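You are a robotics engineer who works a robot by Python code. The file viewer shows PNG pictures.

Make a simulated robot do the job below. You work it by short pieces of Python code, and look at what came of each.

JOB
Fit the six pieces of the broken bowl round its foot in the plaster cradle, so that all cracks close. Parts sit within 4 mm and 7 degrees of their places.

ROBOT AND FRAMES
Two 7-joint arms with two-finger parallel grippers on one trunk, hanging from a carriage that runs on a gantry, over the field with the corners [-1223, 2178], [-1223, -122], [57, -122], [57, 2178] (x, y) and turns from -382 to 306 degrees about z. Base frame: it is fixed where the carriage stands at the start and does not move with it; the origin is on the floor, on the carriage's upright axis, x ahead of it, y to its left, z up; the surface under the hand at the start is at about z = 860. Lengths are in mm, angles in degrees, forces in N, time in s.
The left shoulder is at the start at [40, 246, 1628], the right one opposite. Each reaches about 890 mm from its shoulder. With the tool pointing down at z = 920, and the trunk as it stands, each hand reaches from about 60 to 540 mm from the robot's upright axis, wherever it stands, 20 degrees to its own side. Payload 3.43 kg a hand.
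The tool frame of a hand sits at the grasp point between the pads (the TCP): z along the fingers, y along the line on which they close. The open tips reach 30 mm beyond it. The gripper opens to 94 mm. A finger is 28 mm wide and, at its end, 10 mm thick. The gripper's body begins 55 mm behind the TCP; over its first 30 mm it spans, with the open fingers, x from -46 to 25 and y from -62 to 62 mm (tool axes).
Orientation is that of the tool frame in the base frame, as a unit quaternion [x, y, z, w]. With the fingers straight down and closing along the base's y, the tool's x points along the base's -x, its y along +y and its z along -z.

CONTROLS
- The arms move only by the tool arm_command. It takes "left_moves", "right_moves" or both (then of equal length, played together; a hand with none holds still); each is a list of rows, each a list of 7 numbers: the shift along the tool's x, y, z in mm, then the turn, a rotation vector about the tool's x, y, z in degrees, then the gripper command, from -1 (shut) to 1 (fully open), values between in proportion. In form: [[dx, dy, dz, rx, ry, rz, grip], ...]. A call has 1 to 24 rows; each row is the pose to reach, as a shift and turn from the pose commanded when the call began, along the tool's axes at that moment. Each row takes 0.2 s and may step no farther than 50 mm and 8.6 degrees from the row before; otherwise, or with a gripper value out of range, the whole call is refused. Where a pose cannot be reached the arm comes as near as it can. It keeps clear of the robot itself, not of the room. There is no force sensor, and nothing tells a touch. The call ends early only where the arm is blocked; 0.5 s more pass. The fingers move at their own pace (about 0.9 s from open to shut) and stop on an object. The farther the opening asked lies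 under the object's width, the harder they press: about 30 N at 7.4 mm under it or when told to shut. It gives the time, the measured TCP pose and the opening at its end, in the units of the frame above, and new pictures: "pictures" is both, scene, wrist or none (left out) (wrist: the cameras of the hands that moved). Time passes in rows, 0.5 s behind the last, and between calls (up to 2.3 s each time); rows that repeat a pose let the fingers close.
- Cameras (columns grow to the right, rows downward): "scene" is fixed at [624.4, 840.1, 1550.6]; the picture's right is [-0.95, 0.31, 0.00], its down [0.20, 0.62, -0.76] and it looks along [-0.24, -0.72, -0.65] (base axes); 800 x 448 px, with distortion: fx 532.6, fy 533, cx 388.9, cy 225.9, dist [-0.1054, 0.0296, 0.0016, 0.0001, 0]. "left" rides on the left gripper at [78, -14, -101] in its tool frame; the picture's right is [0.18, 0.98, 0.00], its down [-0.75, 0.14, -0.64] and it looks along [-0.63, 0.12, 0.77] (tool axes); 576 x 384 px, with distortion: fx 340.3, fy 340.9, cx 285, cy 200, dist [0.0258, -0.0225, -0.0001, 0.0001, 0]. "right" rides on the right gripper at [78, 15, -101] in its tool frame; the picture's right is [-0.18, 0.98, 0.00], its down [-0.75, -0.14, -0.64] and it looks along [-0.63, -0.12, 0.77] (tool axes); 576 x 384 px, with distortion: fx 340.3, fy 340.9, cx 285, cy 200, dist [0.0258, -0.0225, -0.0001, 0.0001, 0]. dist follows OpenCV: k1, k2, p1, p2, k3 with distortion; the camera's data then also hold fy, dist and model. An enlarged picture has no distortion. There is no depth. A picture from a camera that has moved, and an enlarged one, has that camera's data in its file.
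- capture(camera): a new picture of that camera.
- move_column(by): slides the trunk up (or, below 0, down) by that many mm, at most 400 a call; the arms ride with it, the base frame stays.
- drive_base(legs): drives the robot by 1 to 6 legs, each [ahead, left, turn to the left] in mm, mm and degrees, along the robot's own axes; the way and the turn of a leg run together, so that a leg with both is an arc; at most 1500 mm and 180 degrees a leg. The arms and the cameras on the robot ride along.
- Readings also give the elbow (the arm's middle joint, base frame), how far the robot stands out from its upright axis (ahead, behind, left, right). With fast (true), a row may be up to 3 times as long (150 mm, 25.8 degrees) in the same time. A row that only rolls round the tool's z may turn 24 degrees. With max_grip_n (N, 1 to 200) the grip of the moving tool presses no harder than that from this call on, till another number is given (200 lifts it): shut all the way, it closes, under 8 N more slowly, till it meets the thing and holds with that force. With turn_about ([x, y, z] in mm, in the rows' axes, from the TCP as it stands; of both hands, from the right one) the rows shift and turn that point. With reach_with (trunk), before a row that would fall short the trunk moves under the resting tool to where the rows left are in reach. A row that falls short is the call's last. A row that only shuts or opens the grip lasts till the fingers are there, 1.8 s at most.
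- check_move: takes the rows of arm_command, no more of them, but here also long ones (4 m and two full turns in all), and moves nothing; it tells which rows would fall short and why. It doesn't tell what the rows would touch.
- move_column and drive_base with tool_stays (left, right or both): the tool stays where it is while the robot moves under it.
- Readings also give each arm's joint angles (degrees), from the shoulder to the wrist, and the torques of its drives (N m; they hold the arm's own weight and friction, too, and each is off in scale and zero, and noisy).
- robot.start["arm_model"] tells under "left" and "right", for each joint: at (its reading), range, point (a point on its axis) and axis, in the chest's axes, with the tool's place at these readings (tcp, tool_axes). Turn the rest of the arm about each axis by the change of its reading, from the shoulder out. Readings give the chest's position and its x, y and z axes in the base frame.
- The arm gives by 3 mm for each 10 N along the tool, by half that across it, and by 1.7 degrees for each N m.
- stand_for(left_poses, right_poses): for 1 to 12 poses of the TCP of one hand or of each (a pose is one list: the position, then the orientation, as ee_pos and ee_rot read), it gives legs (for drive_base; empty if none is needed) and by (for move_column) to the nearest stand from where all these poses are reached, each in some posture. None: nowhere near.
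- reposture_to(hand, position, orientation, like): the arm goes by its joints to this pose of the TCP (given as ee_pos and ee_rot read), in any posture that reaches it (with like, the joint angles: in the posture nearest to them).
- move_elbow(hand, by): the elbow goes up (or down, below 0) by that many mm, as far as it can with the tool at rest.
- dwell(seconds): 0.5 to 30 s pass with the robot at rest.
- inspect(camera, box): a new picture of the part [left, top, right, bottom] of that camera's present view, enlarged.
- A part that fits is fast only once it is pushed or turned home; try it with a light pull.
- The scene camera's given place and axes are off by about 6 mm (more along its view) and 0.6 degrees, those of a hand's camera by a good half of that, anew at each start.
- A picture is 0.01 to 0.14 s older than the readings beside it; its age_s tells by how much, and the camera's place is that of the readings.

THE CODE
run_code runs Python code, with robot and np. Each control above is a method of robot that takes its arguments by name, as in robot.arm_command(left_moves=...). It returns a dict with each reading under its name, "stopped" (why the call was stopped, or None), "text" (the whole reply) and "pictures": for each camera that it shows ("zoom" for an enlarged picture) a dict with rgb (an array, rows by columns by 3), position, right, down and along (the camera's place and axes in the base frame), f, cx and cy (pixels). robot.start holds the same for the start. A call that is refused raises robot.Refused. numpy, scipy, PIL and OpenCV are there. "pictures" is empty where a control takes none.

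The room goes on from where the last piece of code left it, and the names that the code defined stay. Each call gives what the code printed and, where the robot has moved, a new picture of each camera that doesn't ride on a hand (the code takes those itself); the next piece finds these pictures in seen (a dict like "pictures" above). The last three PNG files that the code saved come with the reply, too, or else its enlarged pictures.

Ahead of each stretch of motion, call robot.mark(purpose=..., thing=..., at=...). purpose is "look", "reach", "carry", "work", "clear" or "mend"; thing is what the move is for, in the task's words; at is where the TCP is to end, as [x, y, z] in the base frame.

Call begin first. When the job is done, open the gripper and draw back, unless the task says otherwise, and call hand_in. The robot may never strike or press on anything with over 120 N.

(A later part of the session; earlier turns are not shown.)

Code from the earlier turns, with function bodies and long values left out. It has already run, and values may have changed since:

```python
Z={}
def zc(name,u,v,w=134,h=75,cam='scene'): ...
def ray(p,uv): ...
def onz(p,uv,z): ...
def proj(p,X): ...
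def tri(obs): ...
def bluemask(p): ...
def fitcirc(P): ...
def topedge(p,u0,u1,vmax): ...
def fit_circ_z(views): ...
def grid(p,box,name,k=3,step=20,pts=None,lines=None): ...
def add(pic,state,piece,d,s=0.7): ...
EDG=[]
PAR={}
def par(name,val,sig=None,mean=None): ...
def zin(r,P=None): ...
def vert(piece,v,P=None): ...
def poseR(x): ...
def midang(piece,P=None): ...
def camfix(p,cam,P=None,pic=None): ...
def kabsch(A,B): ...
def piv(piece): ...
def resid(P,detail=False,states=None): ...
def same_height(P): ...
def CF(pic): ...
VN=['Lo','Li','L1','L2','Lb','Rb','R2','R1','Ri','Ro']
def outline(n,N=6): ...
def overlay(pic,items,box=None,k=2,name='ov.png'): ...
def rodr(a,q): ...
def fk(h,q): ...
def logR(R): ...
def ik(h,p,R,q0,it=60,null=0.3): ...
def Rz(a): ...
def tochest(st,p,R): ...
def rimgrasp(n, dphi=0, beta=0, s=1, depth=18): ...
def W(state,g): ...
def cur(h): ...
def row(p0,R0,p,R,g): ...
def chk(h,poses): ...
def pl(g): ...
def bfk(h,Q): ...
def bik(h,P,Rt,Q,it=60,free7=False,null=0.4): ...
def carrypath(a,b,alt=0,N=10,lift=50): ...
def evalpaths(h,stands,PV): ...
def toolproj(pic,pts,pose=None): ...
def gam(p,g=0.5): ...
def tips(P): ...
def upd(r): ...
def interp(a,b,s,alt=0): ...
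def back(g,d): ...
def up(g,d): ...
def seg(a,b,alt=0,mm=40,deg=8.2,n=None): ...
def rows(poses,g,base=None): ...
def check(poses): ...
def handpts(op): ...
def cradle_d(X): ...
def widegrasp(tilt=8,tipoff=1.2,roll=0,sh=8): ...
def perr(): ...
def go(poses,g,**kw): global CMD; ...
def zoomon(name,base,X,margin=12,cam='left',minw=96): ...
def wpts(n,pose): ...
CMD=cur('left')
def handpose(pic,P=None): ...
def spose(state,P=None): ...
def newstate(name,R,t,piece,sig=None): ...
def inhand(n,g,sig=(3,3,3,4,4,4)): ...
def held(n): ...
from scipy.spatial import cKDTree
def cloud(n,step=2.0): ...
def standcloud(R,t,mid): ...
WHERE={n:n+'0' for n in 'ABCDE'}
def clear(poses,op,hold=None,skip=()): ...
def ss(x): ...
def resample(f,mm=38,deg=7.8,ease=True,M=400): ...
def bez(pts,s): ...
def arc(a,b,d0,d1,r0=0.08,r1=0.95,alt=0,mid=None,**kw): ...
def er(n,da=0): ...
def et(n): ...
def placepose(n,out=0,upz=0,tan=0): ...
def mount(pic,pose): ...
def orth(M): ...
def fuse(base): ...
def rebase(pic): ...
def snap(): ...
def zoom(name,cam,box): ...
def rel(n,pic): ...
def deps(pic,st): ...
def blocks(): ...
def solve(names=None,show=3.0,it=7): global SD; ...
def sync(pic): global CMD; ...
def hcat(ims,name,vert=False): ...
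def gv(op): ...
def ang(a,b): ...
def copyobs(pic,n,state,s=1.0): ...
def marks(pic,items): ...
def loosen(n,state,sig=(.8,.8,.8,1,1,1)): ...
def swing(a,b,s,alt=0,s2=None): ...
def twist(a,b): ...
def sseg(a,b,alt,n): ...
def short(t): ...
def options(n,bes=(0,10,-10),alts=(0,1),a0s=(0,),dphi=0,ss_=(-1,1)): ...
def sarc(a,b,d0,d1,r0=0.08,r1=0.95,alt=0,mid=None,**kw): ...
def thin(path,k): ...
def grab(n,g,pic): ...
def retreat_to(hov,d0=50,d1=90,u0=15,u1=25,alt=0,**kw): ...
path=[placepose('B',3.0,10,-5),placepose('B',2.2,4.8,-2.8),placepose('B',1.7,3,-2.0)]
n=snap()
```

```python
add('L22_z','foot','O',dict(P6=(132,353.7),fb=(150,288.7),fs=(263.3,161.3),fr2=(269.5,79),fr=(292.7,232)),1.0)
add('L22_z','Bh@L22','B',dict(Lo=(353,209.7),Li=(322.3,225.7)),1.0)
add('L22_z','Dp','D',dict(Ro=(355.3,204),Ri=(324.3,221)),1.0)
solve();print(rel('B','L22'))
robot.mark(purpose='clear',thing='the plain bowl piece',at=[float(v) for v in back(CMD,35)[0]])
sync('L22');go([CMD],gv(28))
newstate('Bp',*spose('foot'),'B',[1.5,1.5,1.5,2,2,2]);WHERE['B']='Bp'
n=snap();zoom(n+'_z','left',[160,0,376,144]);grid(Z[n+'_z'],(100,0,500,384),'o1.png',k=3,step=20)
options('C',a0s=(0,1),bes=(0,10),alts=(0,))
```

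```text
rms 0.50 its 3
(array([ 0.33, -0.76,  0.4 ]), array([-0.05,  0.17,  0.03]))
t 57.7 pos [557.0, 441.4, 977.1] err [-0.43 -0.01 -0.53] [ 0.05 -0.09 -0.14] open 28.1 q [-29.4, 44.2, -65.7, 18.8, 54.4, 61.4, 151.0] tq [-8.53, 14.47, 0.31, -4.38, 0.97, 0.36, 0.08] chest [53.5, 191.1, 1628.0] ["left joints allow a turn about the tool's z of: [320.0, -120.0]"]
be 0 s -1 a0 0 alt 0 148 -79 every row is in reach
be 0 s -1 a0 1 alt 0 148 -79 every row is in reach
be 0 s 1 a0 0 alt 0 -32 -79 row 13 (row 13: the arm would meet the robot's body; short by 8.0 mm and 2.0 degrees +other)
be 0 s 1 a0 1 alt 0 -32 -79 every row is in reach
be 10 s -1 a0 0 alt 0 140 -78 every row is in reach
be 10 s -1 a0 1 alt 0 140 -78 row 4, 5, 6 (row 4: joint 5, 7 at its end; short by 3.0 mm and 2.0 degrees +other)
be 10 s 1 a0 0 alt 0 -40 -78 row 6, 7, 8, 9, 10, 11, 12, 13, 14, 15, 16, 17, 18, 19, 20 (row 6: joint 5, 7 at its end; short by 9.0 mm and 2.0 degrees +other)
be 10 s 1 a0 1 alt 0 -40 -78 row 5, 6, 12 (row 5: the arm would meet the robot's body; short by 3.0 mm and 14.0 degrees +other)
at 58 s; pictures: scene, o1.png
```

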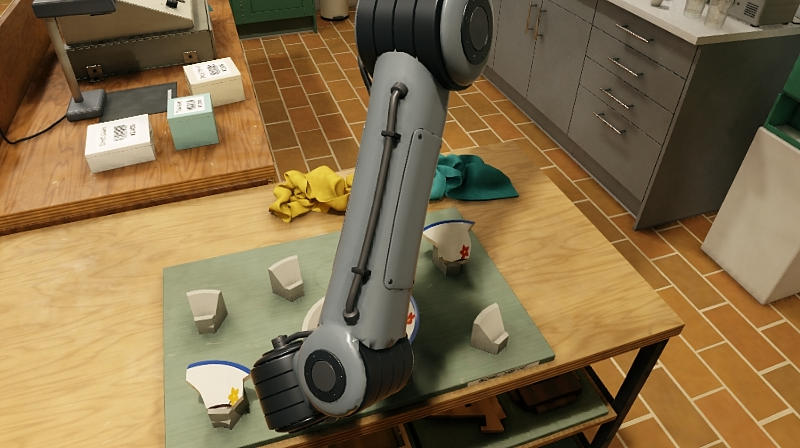

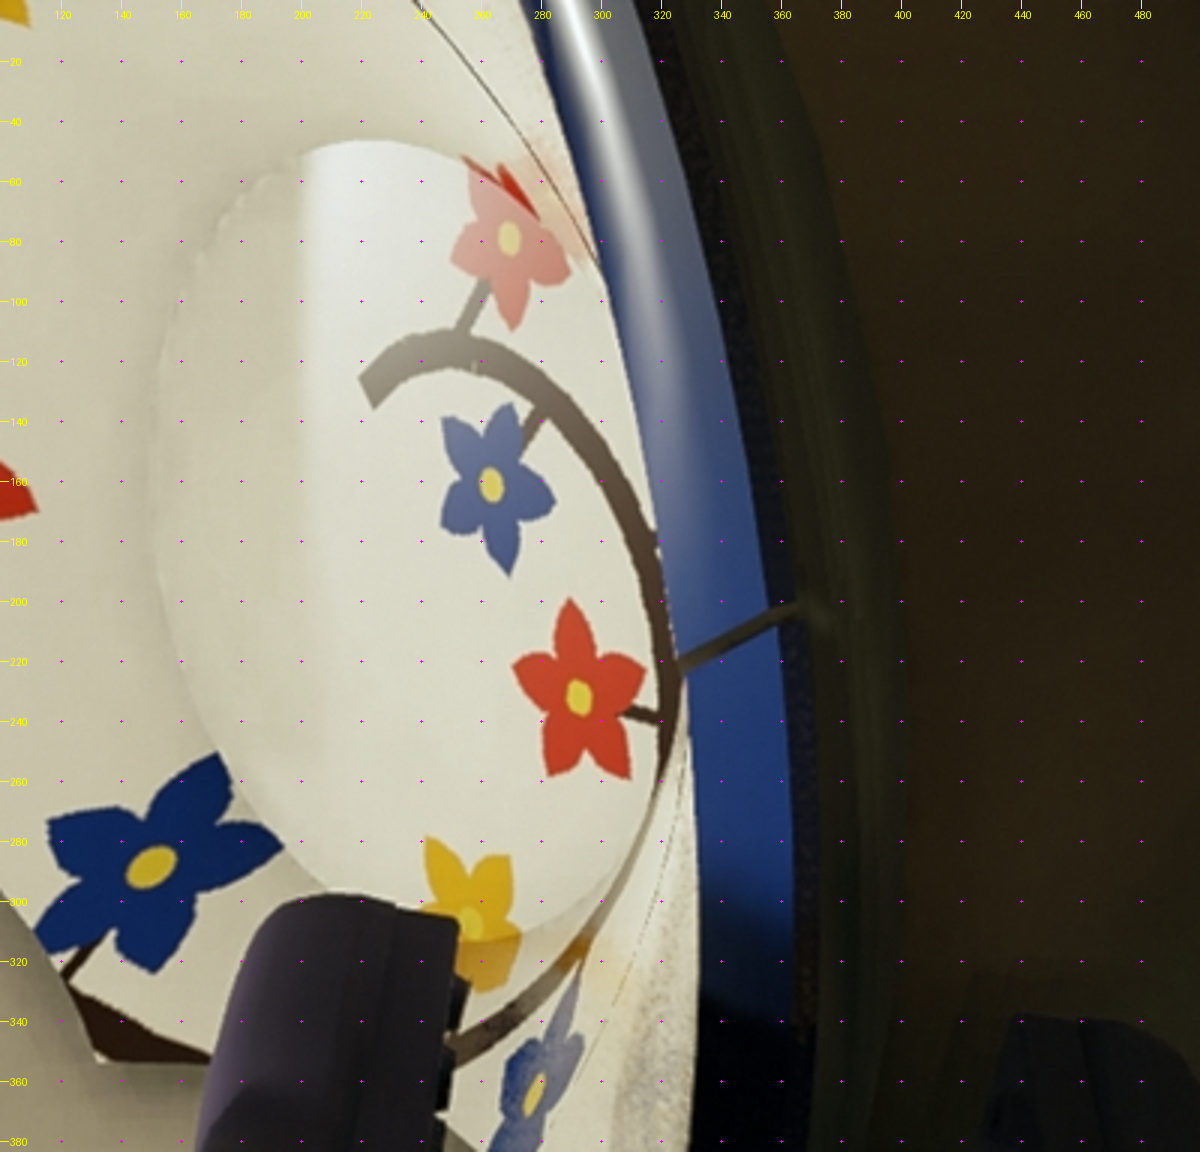

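```python
gC=rimgrasp('C',s=-1);pickC=W('C0',gC);hov=back(pickC,32)
path=retreat_to(hov,deg=8.3,u0=25);clear(path+[pickC],28)
b=W('foot',gC);clear([b],28,skip=('C',));tg=(b[0]+er('C')*3.5-et('C')*5.5+[0,0,20],b[1])
p2=sarc(pickC,tg,np.array([0,0,150.]),np.array([0,0,140.]),r0=.1,r1=.85)
print(len(path),len(p2),short(check(thin(path,10)+[pickC]+thin(p2,12)+[b])),short(check(path[:24])))
```

```text
0 [561. 447. 985.] ['hand-B 10.3']
1 [ 567.  459. 1000.] ['hand-B 15.7']
2 [ 566.  458. 1014.] ['hand-B 20.7']
3 [ 555.  446. 1026.] ['hand-B 21.9']
4 [ 545.  432. 1033.] ['hand-B 25.4']
5 [ 534.  418. 1038.] ['hand-B 32.0']
6 [ 523.  404. 1042.] ['hand-B 42.5']
7 [ 512.  390. 1045.] ['hand-B 55.1']
8 [ 501.  376. 1047.] ['hand-A 66.4']
9 [ 489.  361. 1049.] ['hand-A 63.9']
10 [ 478.  347. 1051.] ['hand-A 61.5']
11 [ 467.  332. 1052.] ['hand-F 59.3']
12 [ 455.  317. 1053.] ['hand-F 53.2']
13 [ 443.  303. 1054.] ['hand-F 51.9']
14 [ 432.  288. 1054.] ['hand-F 52.7']
15 [ 420.  273. 1053.] ['hand-F 55.4']
16 [ 408.  258. 1053.] ['hand-F 63.8']
17 [ 395.  243. 1051.] ['hand-C 72.8']
18 [ 383.  228. 1049.] ['hand-C 60.2']
19 [ 370.  213. 1047.] ['hand-C 52.2']
20 [ 356.  198. 1043.] ['hand-C 48.2']
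21 [ 342.  182. 1037.] ['hand-C 44.0']
22 [ 326.  167. 1028.] ['hand-C 40.0']
23 [ 307.  156. 1003.] ['hand-C 27.6']
24 [305. 162. 989.] ['hand-C 17.6']
25 [307. 182. 965.] ['hand-C 10.2']
0 [607. 359. 977.] ['hand-cradle 7.8']
25 18 every row is in reach every row is in reach
at 58 s; pictures: scene
```

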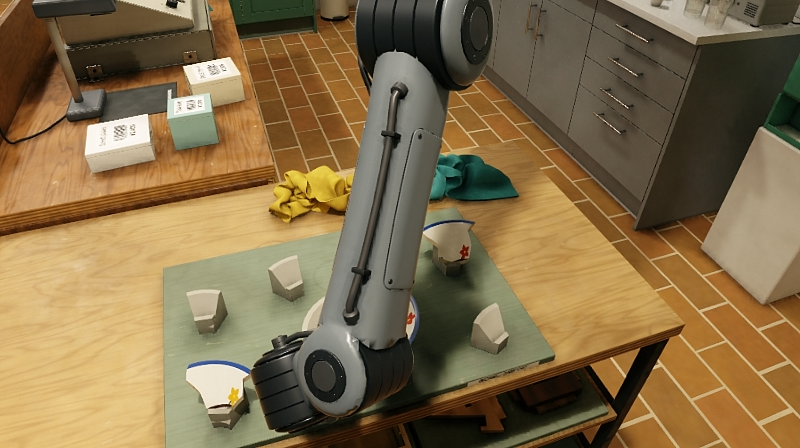

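```python
R,t=spose('E0');print('hand-E at C place',cKDTree(cloud('E')@R.T+t).query(handpts(28)@b[1].T+b[0])[0].min())
path=[back(CMD,22)]+path[2:];print(len(path),short(check(path)));clear(path[:3],28)
robot.mark(purpose='reach',thing='the bowl piece with the red flower',at=[float(v) for v in pickC[0]])
go(path,gv(28))
n=snap();print(n)
zoomon(n+'_C',n,wpts('C',spose('C0')))
overlay(n+'_C',[('C',spose('C0'))],name='o1.png');marks(n+'_C',[('C0','C',VN+['L1d','L2d','Lbd'])])
zoom('S24','scene',[280,295,423,375]);grid(Z['S24'],(140,150,620,448),'o2.png',k=3,step=20,pts=marks('S24',[('foot','B',VN+['R2d','R1d'])]));
```

```text
hand-E at C place 25.320619287984748
24 every row is in reach
0 [564. 454. 994.] ['hand-B 11.2']
1 [ 566.  458. 1014.] ['hand-B 20.7']
2 [ 555.  446. 1026.] ['hand-B 21.9']
t 63.4 pos [303.1, 161.8, 989.6] err [-2.36  0.26  0.43] [-0.23 -0.01 -0.03] open 28.1 q [45.3, 23.4, -117.1, 82.3, -73.0, -10.9, 41.6] tq [11.38, 1.51, 3.68, 4.4, -1.17, 0.37, 0.11] chest [53.5, 191.1, 1627.9] ["left joints allow a turn about the tool's z of: [220.0, -130.0]"]
L24
C0 Lo [303.4 -12.5]; C0 Li [293.1  19.7]; C0 L1 [299.3  48.1]; C0 L2 [307.  102.6]; C0 Lb [304.2  73. ]; C0 Rb [269.  196.2]; C0 R2 [259.8 238.2]; C0 R1 [264.7 272.7]; C0 Ri [250.6 309.6]; C0 Ro [251.8 329.8]; C0 L1d [319.3  45.9]; C0 L2d [324.  99.]; C0 Lbd [320.   70.5]; 
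foot Lo [502.4 404.6]; foot Li [489.2 386.4]; foot L1 [474.4 384.3]; foot L2 [504.8 369.1]; foot Lb [460.6 372.2]; foot Rb [287.4 326.7]; foot R2 [222.1 296.1]; foot R1 [209.  322.5]; foot Ri [199.7 331.2]; foot Ro [197.1 356.9]; foot R2d [225.  317.2]; foot R1d [212.1 344. ];
at 63 s; pictures: scene, o1.png, o2.png
```

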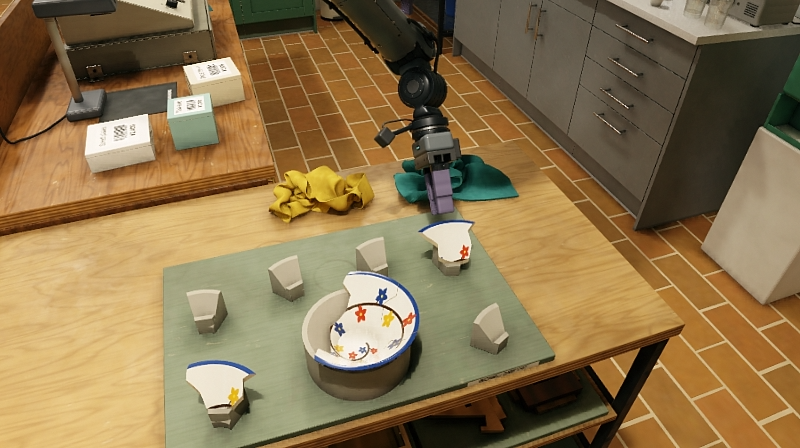

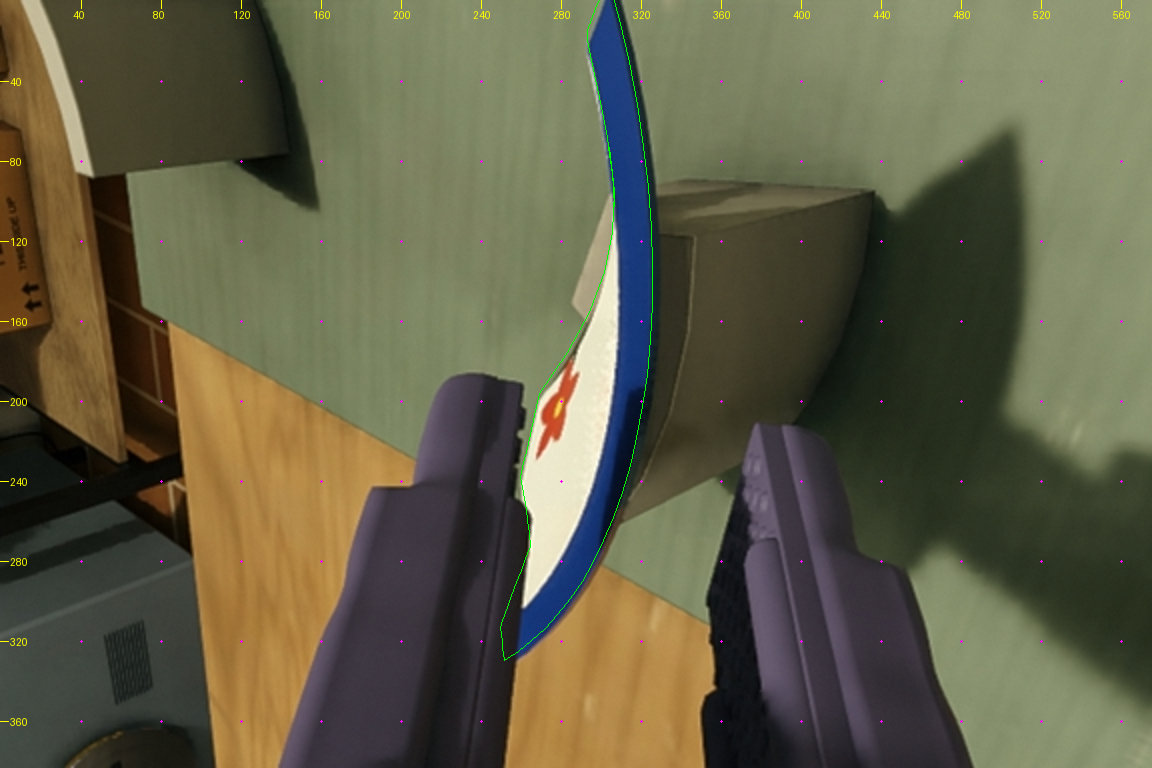

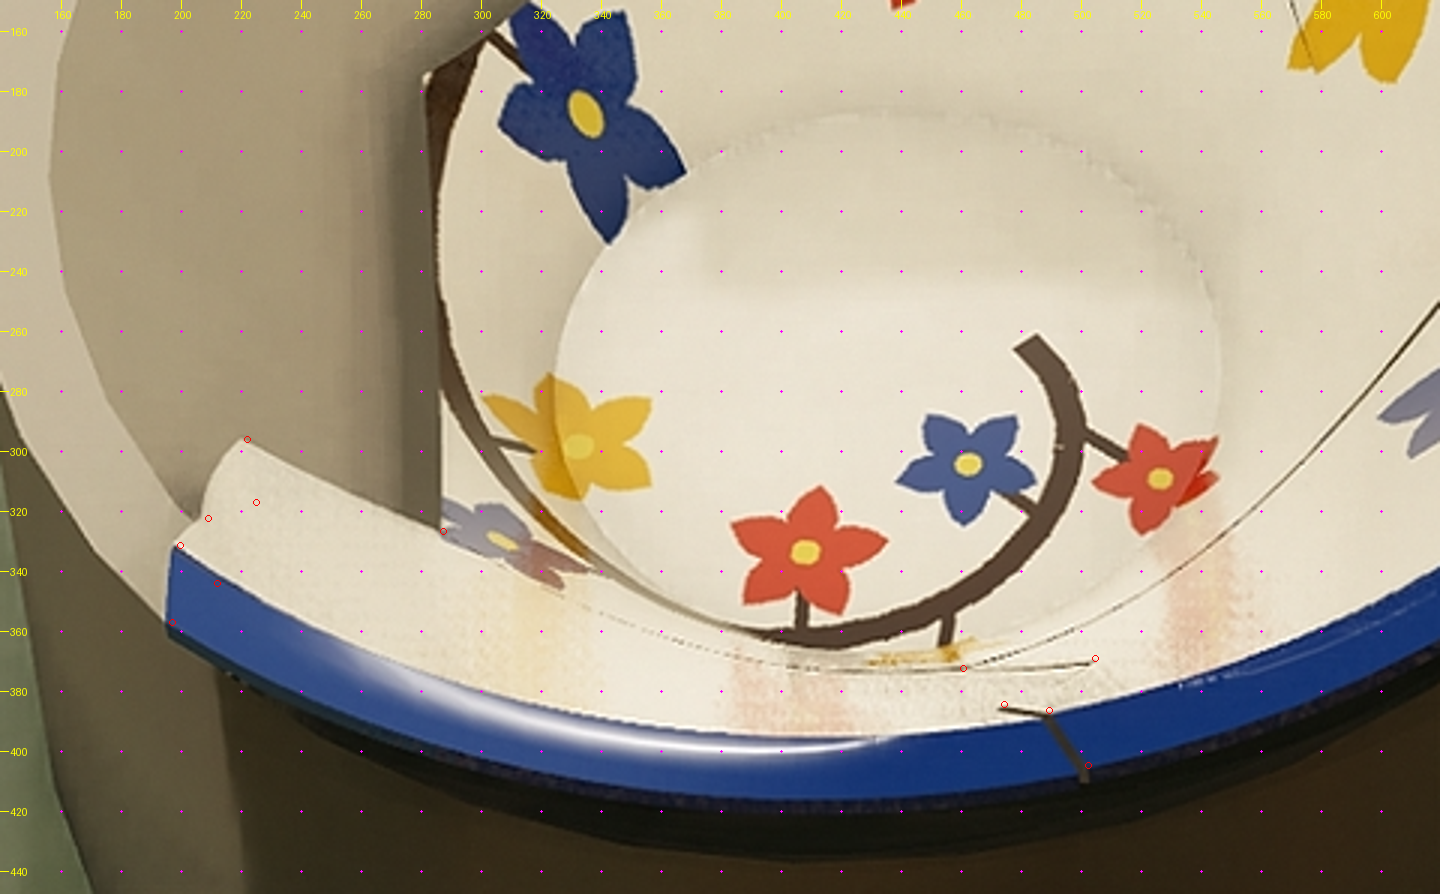

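```python
add('S24','Bp','B',dict(Lo=(499.7,406),Li=(487,387.7),L1=(472,386),L2=(503,371),Rb=(286.5,326.3),R2=(221,295.5),R1=(206.3,321.5),Ri=(197,330.5),Ro=(194.7,357)),0.8)
add('L24_C','C0','C',dict(Li=(293,21),Rb=(268,198),R2=(259.5,239)),1.5)
EDG.append(('L24_C','C0','rim',np.array([(314,40),(323.5,120),(320,200),(301,268)],float),1.5))
solve();print(PAR['h_L24'],PAR['Bp'])
gC=rimgrasp('C',s=-1)
n=grab('C',gC,'L24')
zoomon(n+'_C',n,wpts('C',spose('C0')));zoom('S25','scene',[382,209,516,284])
overlay(n+'_C',[('C',spose('Ch@'+n))],name='o1.png');overlay('S25',[('C',spose('C0'))],name='o2.png')
tgt=placepose('C',2.5,20,-6.5)
path=sarc(CMD,tgt,np.array([0,-3,150.]),np.array([0,0,140.]),r0=.1,r1=.85)
clear(path,6,'C');print(short(check(thin(path,23)+[placepose('C')])))
```

```text
rms 0.49 its 3
[ 0.19 -0.16 -0.07  0.03  0.02  0.  ] [ 0.5   0.29  0.44 -0.04  0.02 -0.46]
t 64.5 pos [304.9, 183.0, 964.0] err [-1.81  0.92 -0.69] [ 0.19  0.15 -0.21] open 28.1 q [41.9, 22.6, -118.5, 77.6, -69.5, -11.7, 38.6] tq [10.29, 1.59, 2.79, 3.6, -1.11, 0.33, 0.01] chest [53.5, 191.1, 1627.9] ["left joints allow a turn about the tool's z of: [220.0, -140.0]"]
t 65.2 pos [305.1, 183.3, 964.1] err [-1.61  1.22 -0.59] [0.29 0.07 0.  ] open 6.7 q [41.9, 22.6, -118.5, 77.7, -69.5, -11.7, 38.6] tq [11.08, 1.47, 3.33, 3.82, -1.0, 0.35, 0.09] chest [53.6, 191.2, 1627.9] ["left joints allow a turn about the tool's z of: [220.0, -140.0]"]
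L25 hand vs plan [-0.92  1.68 -0.49]
0 [308. 182. 979.] ['hand-standC 21.2', 'C-standC 8.2']
1 [ 319.  188. 1013.] ['hand-standC 53.0', 'C-standC 33.4']
2 [ 339.  199. 1040.] ['hand-standC 79.7', 'C-standC 56.8']
3 [ 360.  211. 1057.] ['hand-standC 97.1', 'C-standC 73.6']
4 [ 379.  222. 1068.] ['hand-F 109.4', 'C-F 72.9']
5 [ 397.  232. 1076.] ['hand-F 100.8', 'C-F 63.9']
6 [ 415.  242. 1082.] ['hand-F 94.5', 'C-F 57.2']
7 [ 432.  251. 1086.] ['hand-F 90.7', 'C-F 52.3']
8 [ 449.  261. 1089.] ['hand-F 89.2', 'C-F 48.5']
9 [ 467.  271. 1090.] ['hand-F 89.8', 'C-F 45.5']
10 [ 485.  281. 1090.] ['hand-F 90.4', 'C-F 44.4']
11 [ 503.  292. 1089.] ['hand-F 89.7', 'C-F 44.3']
12 [ 522.  303. 1086.] ['hand-F 88.3', 'C-F 45.1']
13 [ 544.  315. 1080.] ['hand-F 90.1', 'C-F 46.6']
14 [ 570.  330. 1067.] ['hand-cradle 91.4', 'C-F 45.3']
15 [ 594.  344. 1044.] ['hand-B 64.7', 'C-cradle 39.2']
16 [ 607.  351. 1011.] ['hand-cradle 36.7', 'C-B 17.3']
17 [608. 352. 997.] ['hand-cradle 23.0', 'C-B 8.0']
every row is in reach
at 65 s; pictures: scene, o1.png, o2.png
```

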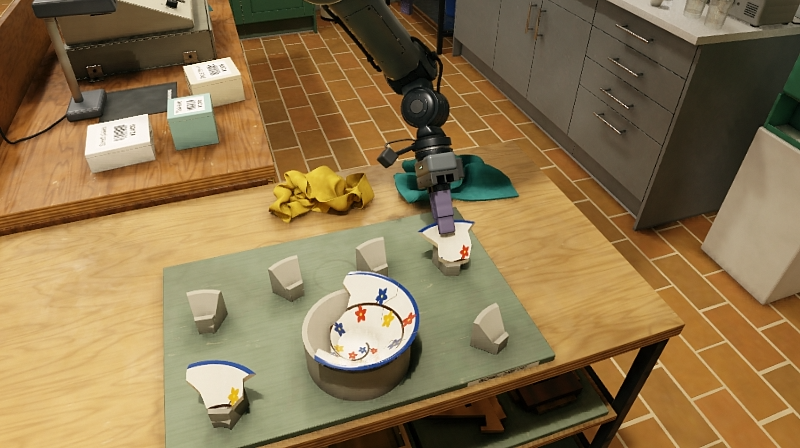

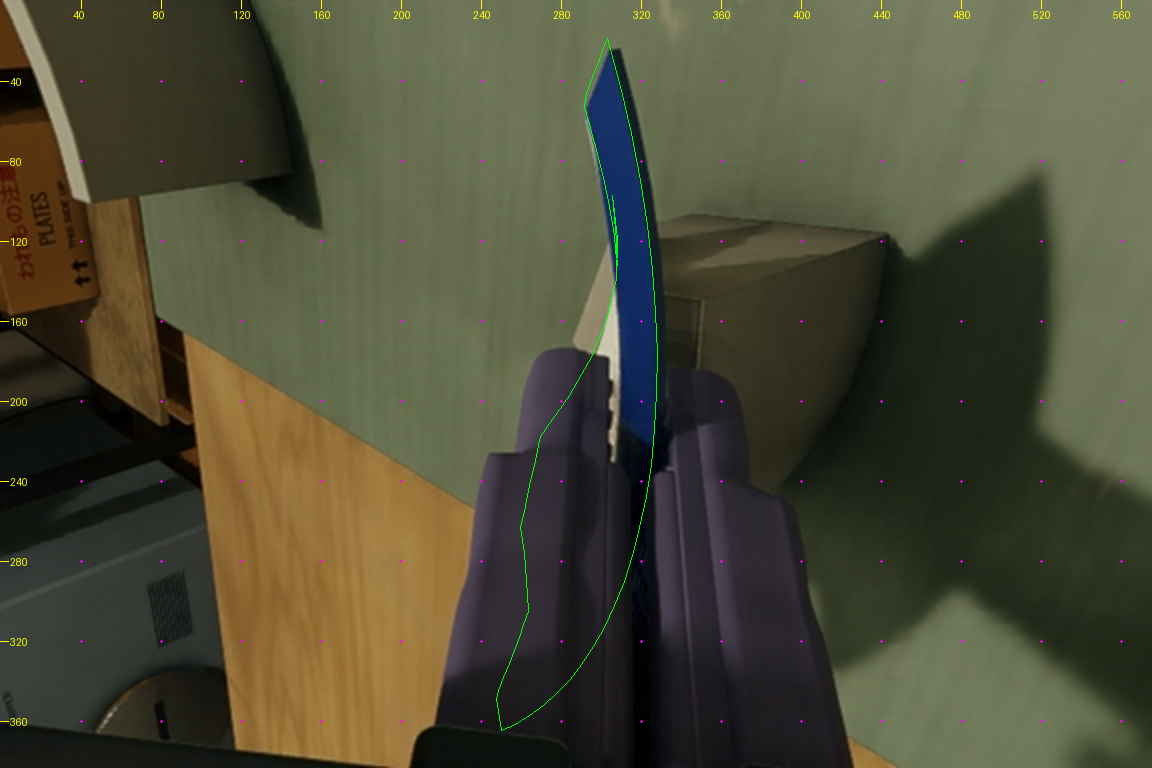

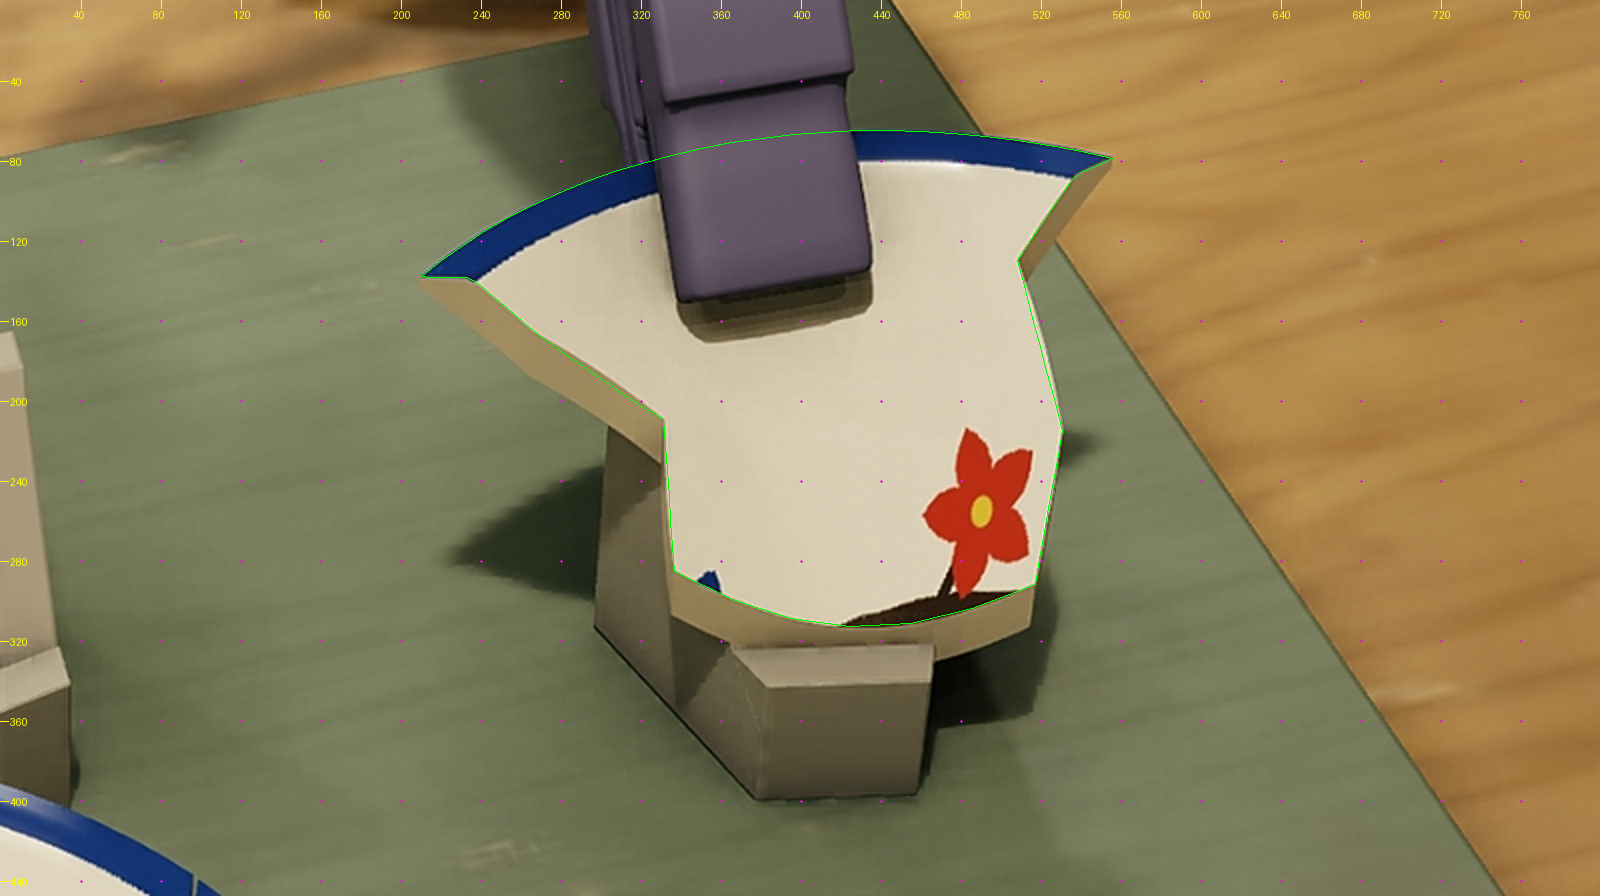

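```python
copyobs('C','C','Ch@L25')
add('L25_C','Ch@L25','C',dict(Lo=(304,24.5),Li=(292,55)),1.2)
solve();print(PAR['Ch'],PAR['h_L25']);loosen('C','Ch@L25',(.6,.6,.6,1,1,1))
robot.mark(purpose='carry',thing='the bowl piece with the red flower',at=[float(v) for v in placepose('C')[0]])
go(path,-1)
n=snap();print(n,rel('C',n))
zoom('S26','scene',[265,290,408,370]);zoom(n+'_z','left',[160,0,376,144])
grid(Z[n+'_z'],(0,0,576,384),'o1.png',k=3,step=20,pts=marks(n+'_z',[('foot','O',['P6','P1','fb','fy','fr','fs','fr2']),('Ch@'+n,'C',['Lo','Li']),('Bp','B',['Ro','Ri','R1','R1d','R2','R2d'])]))
overlay('S26',[('C',spose('Ch@'+n))],name='o2.png');marks('S26',[('Ch@'+n,'C',VN)]);
```

```text
rms 0.49 its 4
[-0.56  0.08 -0.05  0.1   0.    0.09] [ 0.13 -0.28 -0.19  0.02  0.01  0.  ]
t 69.3 pos [609.5, 352.8, 997.8] err [1.4  0.82 1.03] [ 0.25  0.14 -0.02] open 6.3 q [21.3, 66.0, -111.8, 48.7, -16.8, 57.2, 67.1] tq [3.43, 19.06, -0.51, -2.72, -0.6, 0.61, 0.03] chest [53.6, 191.2, 1628.5] ["left joints allow a turn about the tool's z of: [310.0, -150.0]"]
L26 (array([ 4.27, -5.95, 21.03]), array([ 0.22,  0.18, -0.18]))
foot P6 [310.2 334.3]; foot P1 [192.2 354.8]; foot fb [296.8 300.1]; foot fy [366.1 193. ]; foot fr [328.1  93.9]; foot fs [274.3  91.9]; foot fr2 [231.7  41.4]; Ch@L26 Lo [319.8  45.8]; Ch@L26 Li [299.8 104.5]; Bp Ro [405.2 -18.8]; Bp Ri [382.7  37.4]; Bp R1 [387.  87.]; Bp R1d [419.1  83.1]; Bp R2 [389.1 179.5]; Bp R2d [416.4 173. ]; 
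Ch@L26 Lo [248.  314.1]; Ch@L26 Li [251.2 288.8]; Ch@L26 L1 [261.1 281.2]; Ch@L26 L2 [276.3 257.3]; Ch@L26 Lb [343.2 289.5]; Ch@L26 Rb [340.2 140. ]; Ch@L26 R2 [281.5  87.9]; Ch@L26 R1 [205.5  64.4]; Ch@L26 Ri [178.2  17.2]; Ch@L26 Ro [163.4  -1.8];
at 69 s; pictures: scene, o1.png, o2.png
```

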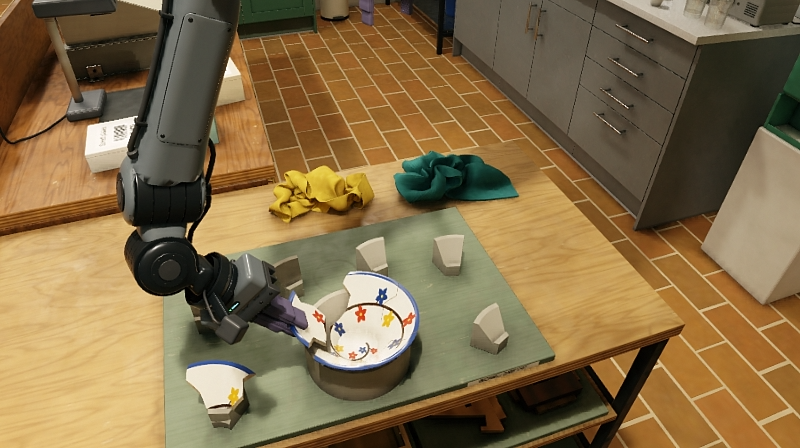

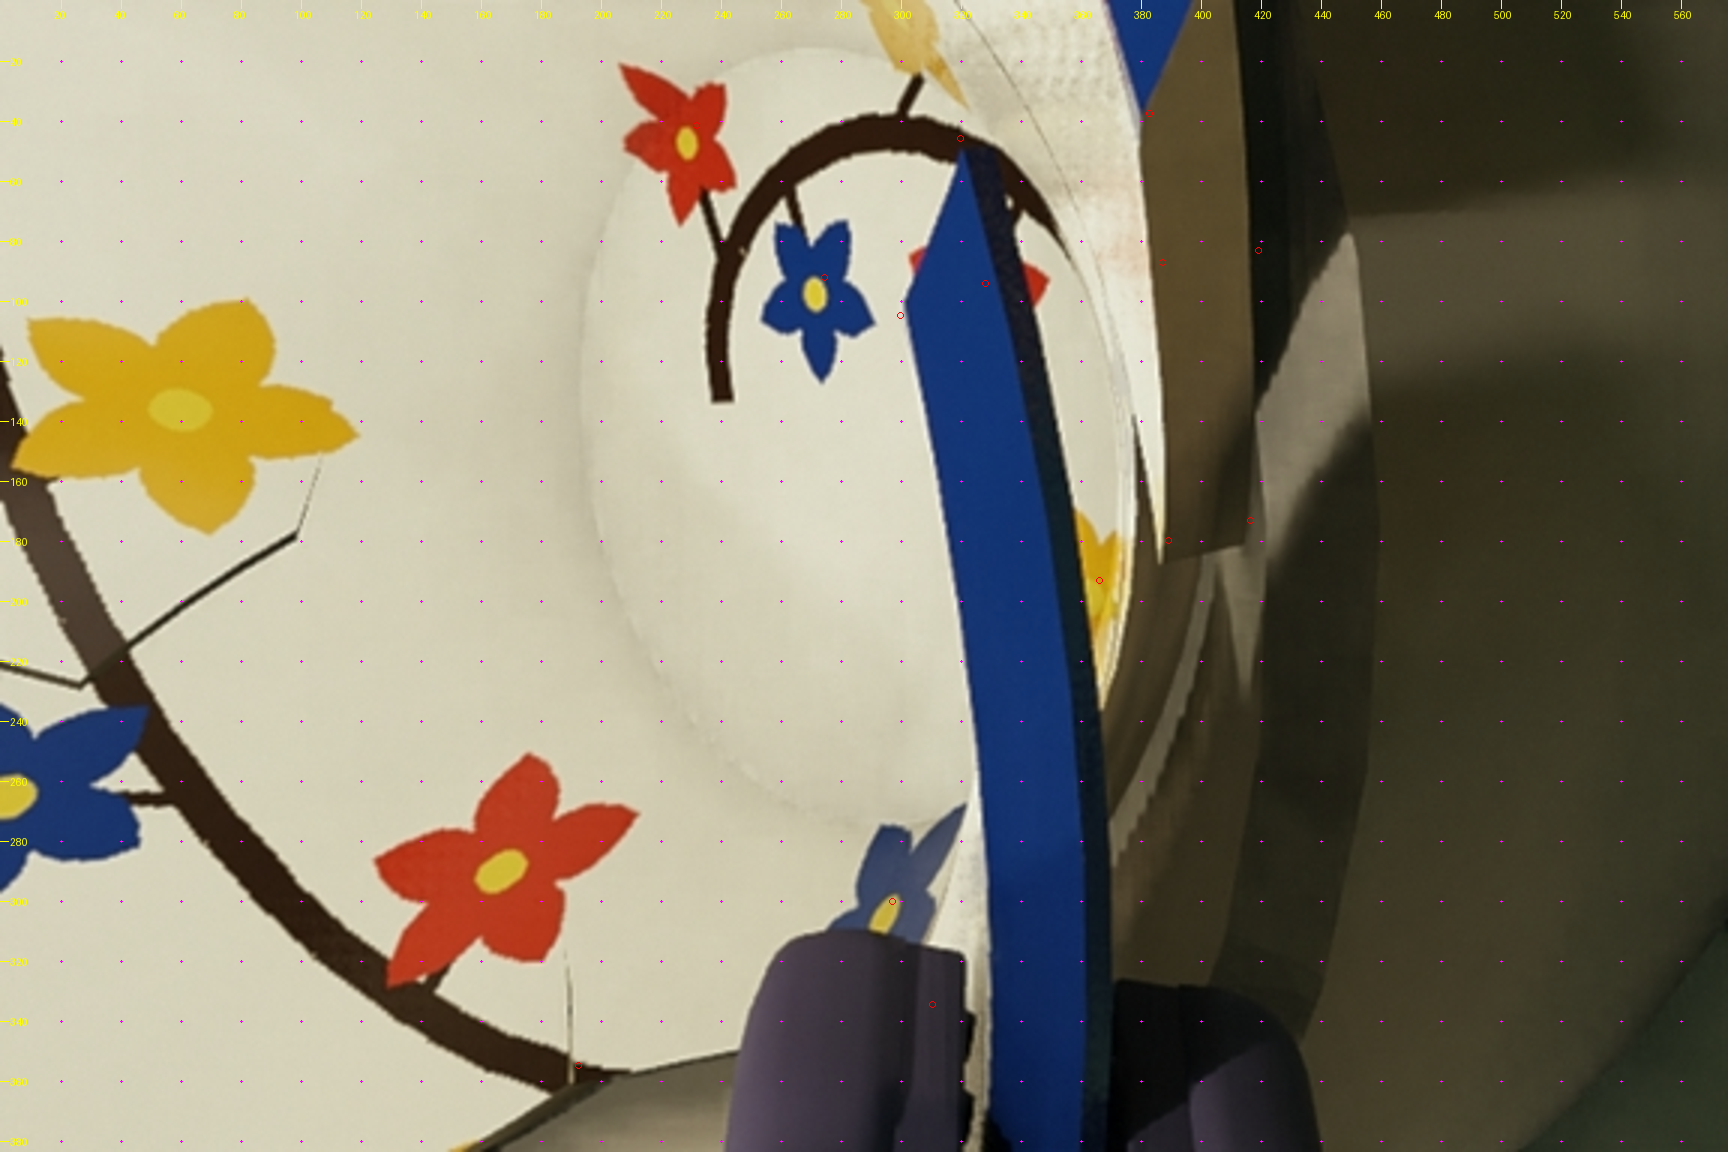

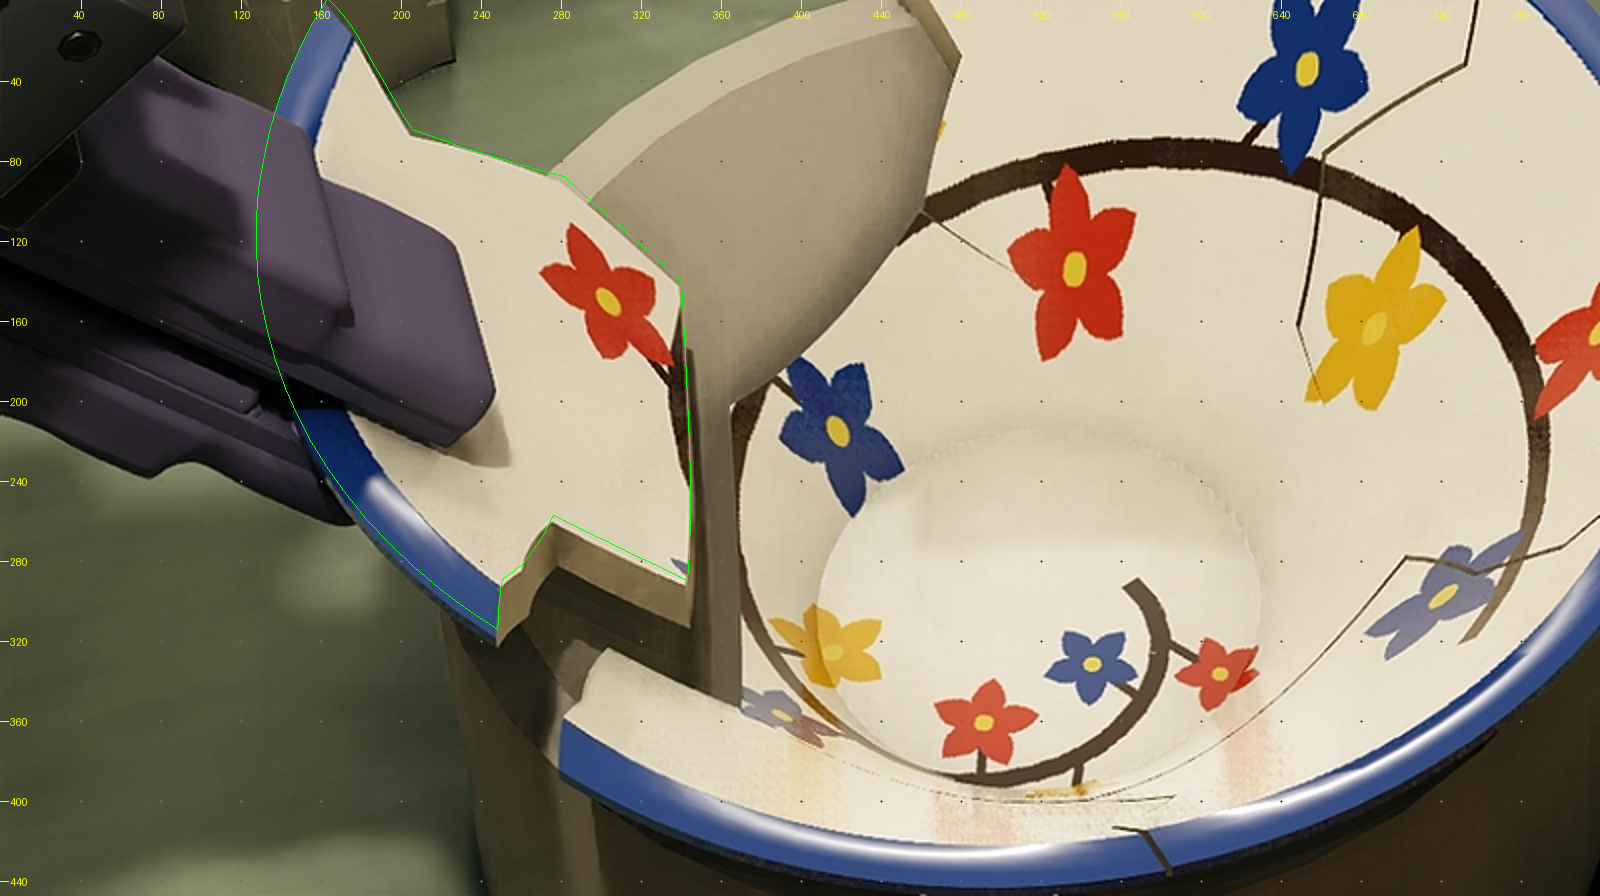

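```python
add('L26_z','foot','O',dict(P1=(190,360.5),fs=(271.3,97.7),fr2=(228.7,47.3)),1.0)
add('L26_z','Ch@L26','C',dict(Lo=(320.3,49.5),Li=(300.5,103)),1.3)
add('L26_z','Bp','B',dict(Ri=(380,42),R2=(386.3,187.5),R2d=(414,181)),1.3)
add('L26_z','Ap','A',dict(Lb=(98.5,177.5)),1.5)
EDG.append(('L26_z','Ch@L26','rim',np.array([(342,140),(354,220),(361,300),(360.5,370)],float),1.5))
add('S26','Ch@L26','C',dict(Lo=(247.5,317.5),Li=(250,292),L2=(275,260.5),Lb=(342.5,292.5),Lbd=(344,313.5),Rb=(339,142.5),R2=(280,90.5),R1=(204.5,67.5),Ri=(177.5,20)),0.8)
solve();print(PAR['Ch'],SD['Ch'],PAR['h_L26'],rel('C','L26'))
sync('L26')
path=[placepose('C',3.2,9,-4),placepose('C',2.2,4,-2.4),placepose('C',1.5,2,-1.6)]
clear(path,6,'C');print(short(check(path+[placepose('C')])))
go(path,-1)
n=snap();print(n,rel('C',n))
zoom('S27','scene',[265,290,408,370]);zoom(n+'_z','left',[160,0,376,144])
grid(Z[n+'_z'],(100,0,500,384),'o1.png',k=3,step=20,pts=marks(n+'_z',[('foot','O',['fy','fr','fs','fr2']),('Ch@'+n,'C',['Lo','Li']),('Bp','B',['Ro','Ri'])]))
grid(Z['S27'],(170,30,490,410),'o2.png',k=3,step=20,pts=marks('S27',[('Ch@'+n,'C',VN)]));
```

```text
rms 0.50 its 4
[-0.83  0.11 -0.52 -0.12 -0.23  0.19] [0.23 0.23 0.41 0.2  0.16 0.15] [ 0.34 -0.47 -0.12  0.14  0.06  0.02] (array([ 4.62, -5.23, 20.86]), array([ 0.11, -0.07, -0.18]))
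0 [608. 355. 985.] ['hand-cradle 13.1', 'C-cradle 1.9']
1 [607. 357. 980.] ['hand-cradle 8.8', 'C-cradle 0.1']
2 [607. 357. 978.] ['hand-cradle 7.0', 'C-cradle -0.4']
every row is in reach
t 70.3 pos [606.4, 357.3, 977.9] err [-0.25 -0.15 -0.46] [ 0.01 -0.09 -0.13] open 6.3 q [17.7, 61.8, -110.0, 42.5, -14.8, 59.1, 68.0] tq [2.19, 18.99, -0.22, -3.13, -0.44, 0.62, 0.07] chest [53.5, 191.1, 1628.4] ["left joints allow a turn about the tool's z of: [300.0, -140.0]"]
L27 (array([ 1.71, -1.19,  1.45]), array([ 0.01, -0.14, -0.17]))
foot fy [317.4 233.5]; foot fr [276.  129.7]; foot fs [221.5 126.1]; foot fr2 [176.9  72.7]; Ch@L27 Lo [319.8  47.8]; Ch@L27 Li [299.7 105.7]; Bp Ro [320.   33.4]; Bp Ri [299.7  91.7]; 
Ch@L27 Lo [271.2 378. ]; Ch@L27 Li [274.3 352.8]; Ch@L27 L1 [283.4 344. ]; Ch@L27 L2 [297.1 318. ]; Ch@L27 Lb [362.5 348.9]; Ch@L27 Rb [358.2 197.7]; Ch@L27 R2 [300.9 146.9]; Ch@L27 R1 [226.6 125. ]; Ch@L27 Ri [199.8  78.4]; Ch@L27 Ro [185.2  59.1];
at 70 s; pictures: scene, o1.png, o2.png
```

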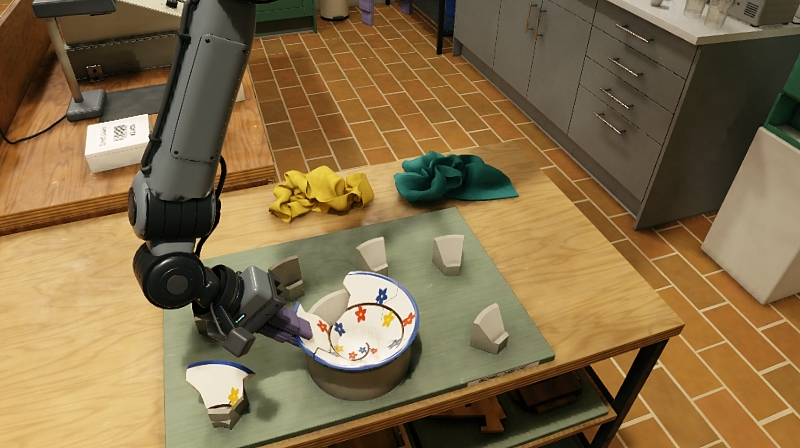

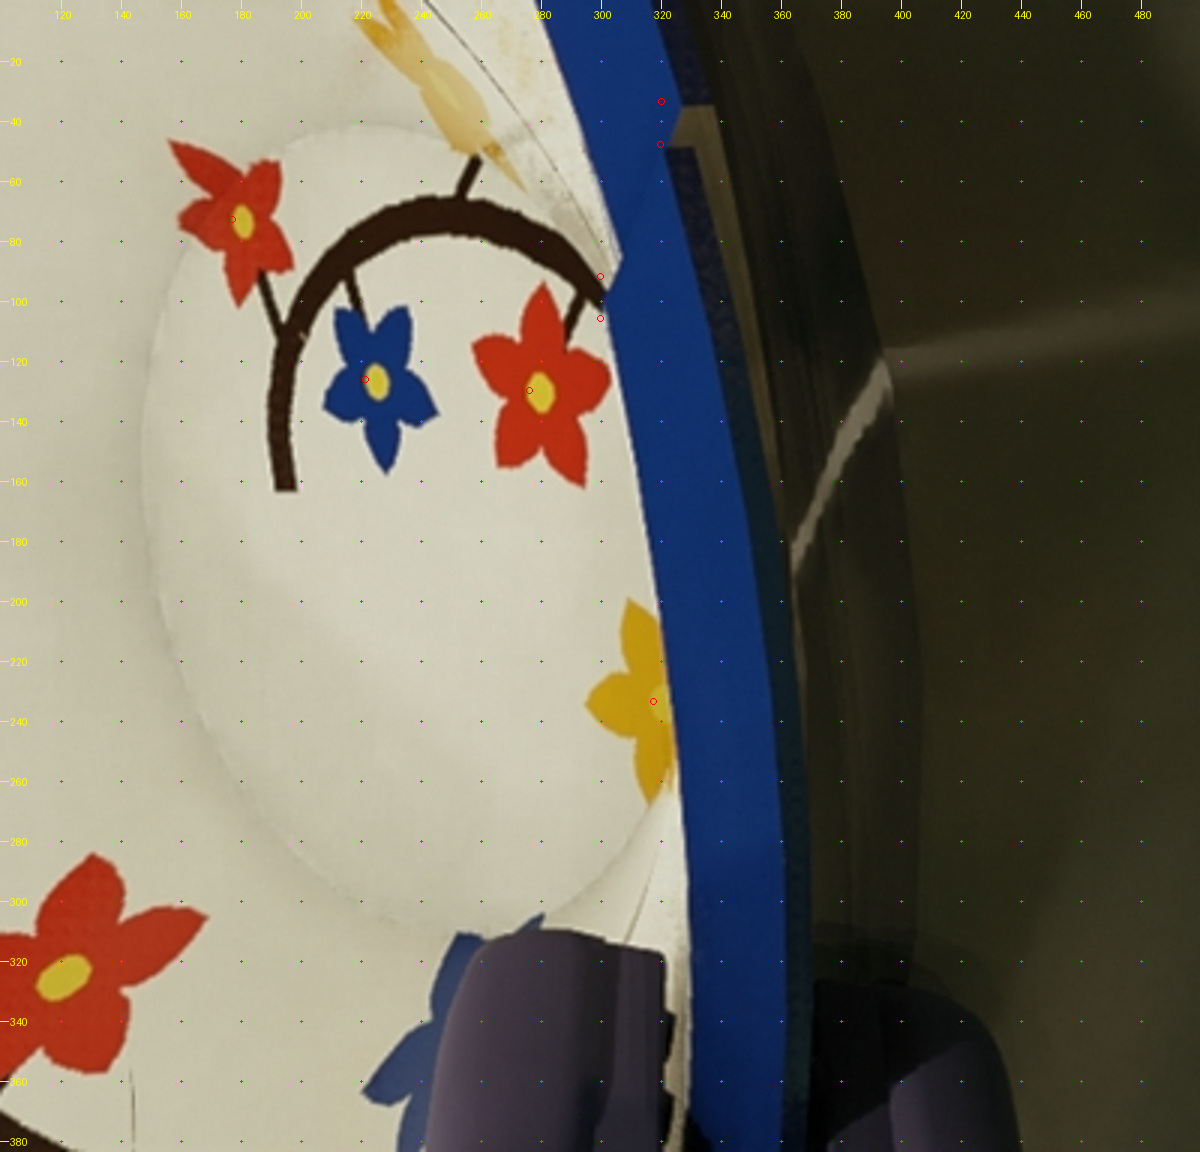

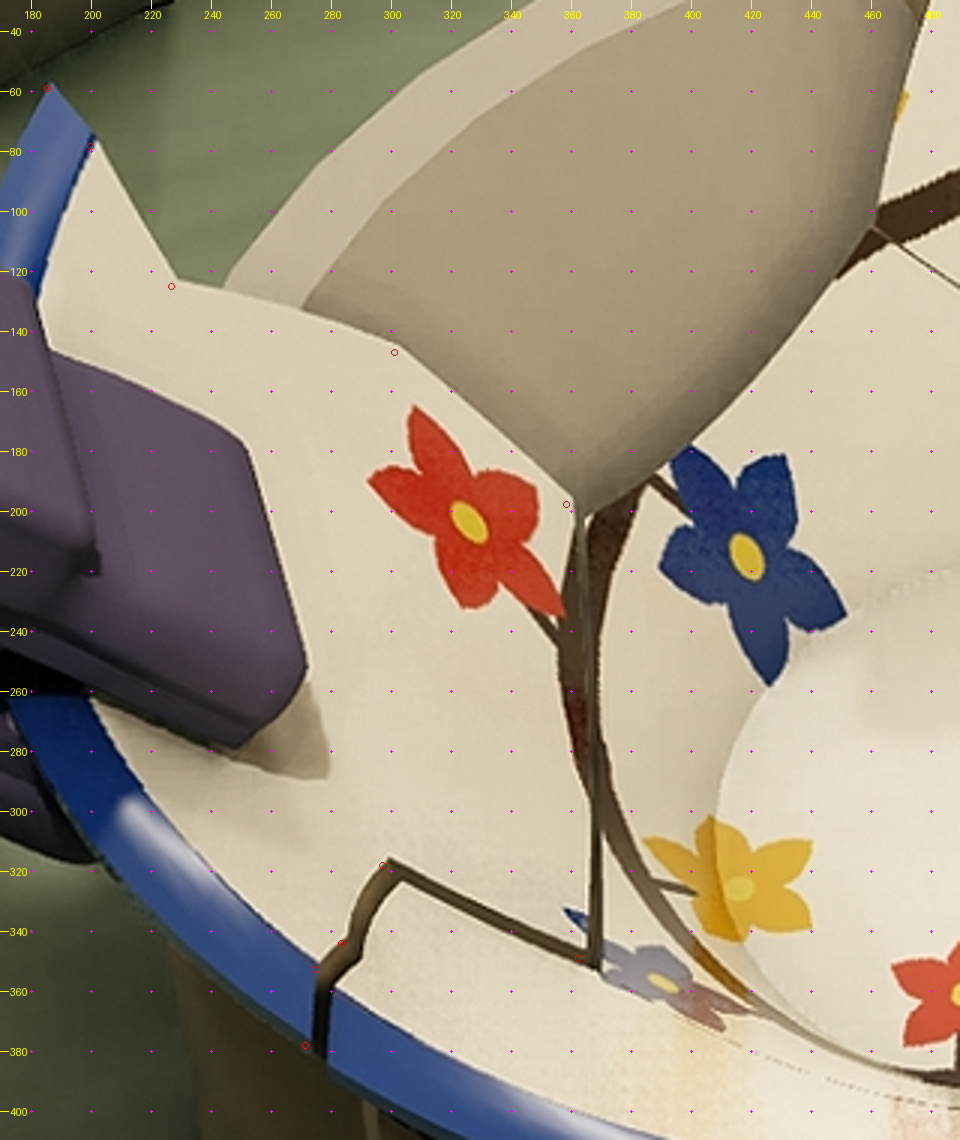

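```python
add('L27_z','foot','O',dict(fs=(225,127),fr2=(180.5,73.5),fr=(279.7,130.5)),1.0)
add('L27_z','Ch@L27','C',dict(Lo=(321,49)),1.3)
add('L27_z','Bp','B',dict(Ro=(327,34.5)),1.3)
add('S27','Ch@L27','C',dict(Lo=(273.3,375.5),L2=(299,315.5),Lb=(365,346),Rb=(360.5,195),R2=(303,144.5),R1=(228.5,122.5),Ri=(201.5,76),Ro=(186.7,56.7)),0.8)
solve();print(rel('C','L27'))
sync('L27')
go([placepose('C',.6,.7,-.5),placepose('C',.2,.2,.3)],-1)
n=snap();print(n,rel('C',n))
zoom('S28','scene',[285,268,437,372]);grid(Z['S28'],(100,0,700,448),'o2.png',k=3,step=20,pts=marks('S28',[('foot','C',VN),('foot','F',['Lo','Li','L1','L2','Lb'])]));
```

```text
rms 0.50 its 3
(array([ 1.1 , -1.32,  2.03]), array([-0.02, -0.03, -0.17]))
t 70.9 pos [604.8, 359.4, 976.7] err [-0.55  0.01  0.17] [-0.   -0.02  0.4 ] open 6.3 q [16.9, 61.4, -109.3, 41.8, -14.5, 59.4, 68.5] tq [2.55, 18.48, -0.54, -3.59, -0.33, 0.71, 0.06] chest [53.5, 191.2, 1628.4] ["left joints allow a turn about the tool's z of: [300.0, -140.0]"]
L28 (array([ 0.2 , -0.04,  0.63]), array([-0.02, -0.04,  0.44]))
foot Lo [201.7 390.6]; foot Li [204.  371.1]; foot L1 [210.9 364.1]; foot L2 [221.2 343.8]; foot Lb [271.8 367.5]; foot Rb [267.7 250.2]; foot R2 [223.3 211.1]; foot R1 [165.8 194.5]; foot Ri [145.  158.5]; foot Ro [133.6 143.6]; foot Lo [356.2  15.7]; foot Li [338.5  31.6]; foot L1 [323.4  63.9]; foot L2 [356.2 115.4]; foot Lb [341.6 175.3];
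at 71 s; pictures: scene, o2.png
```

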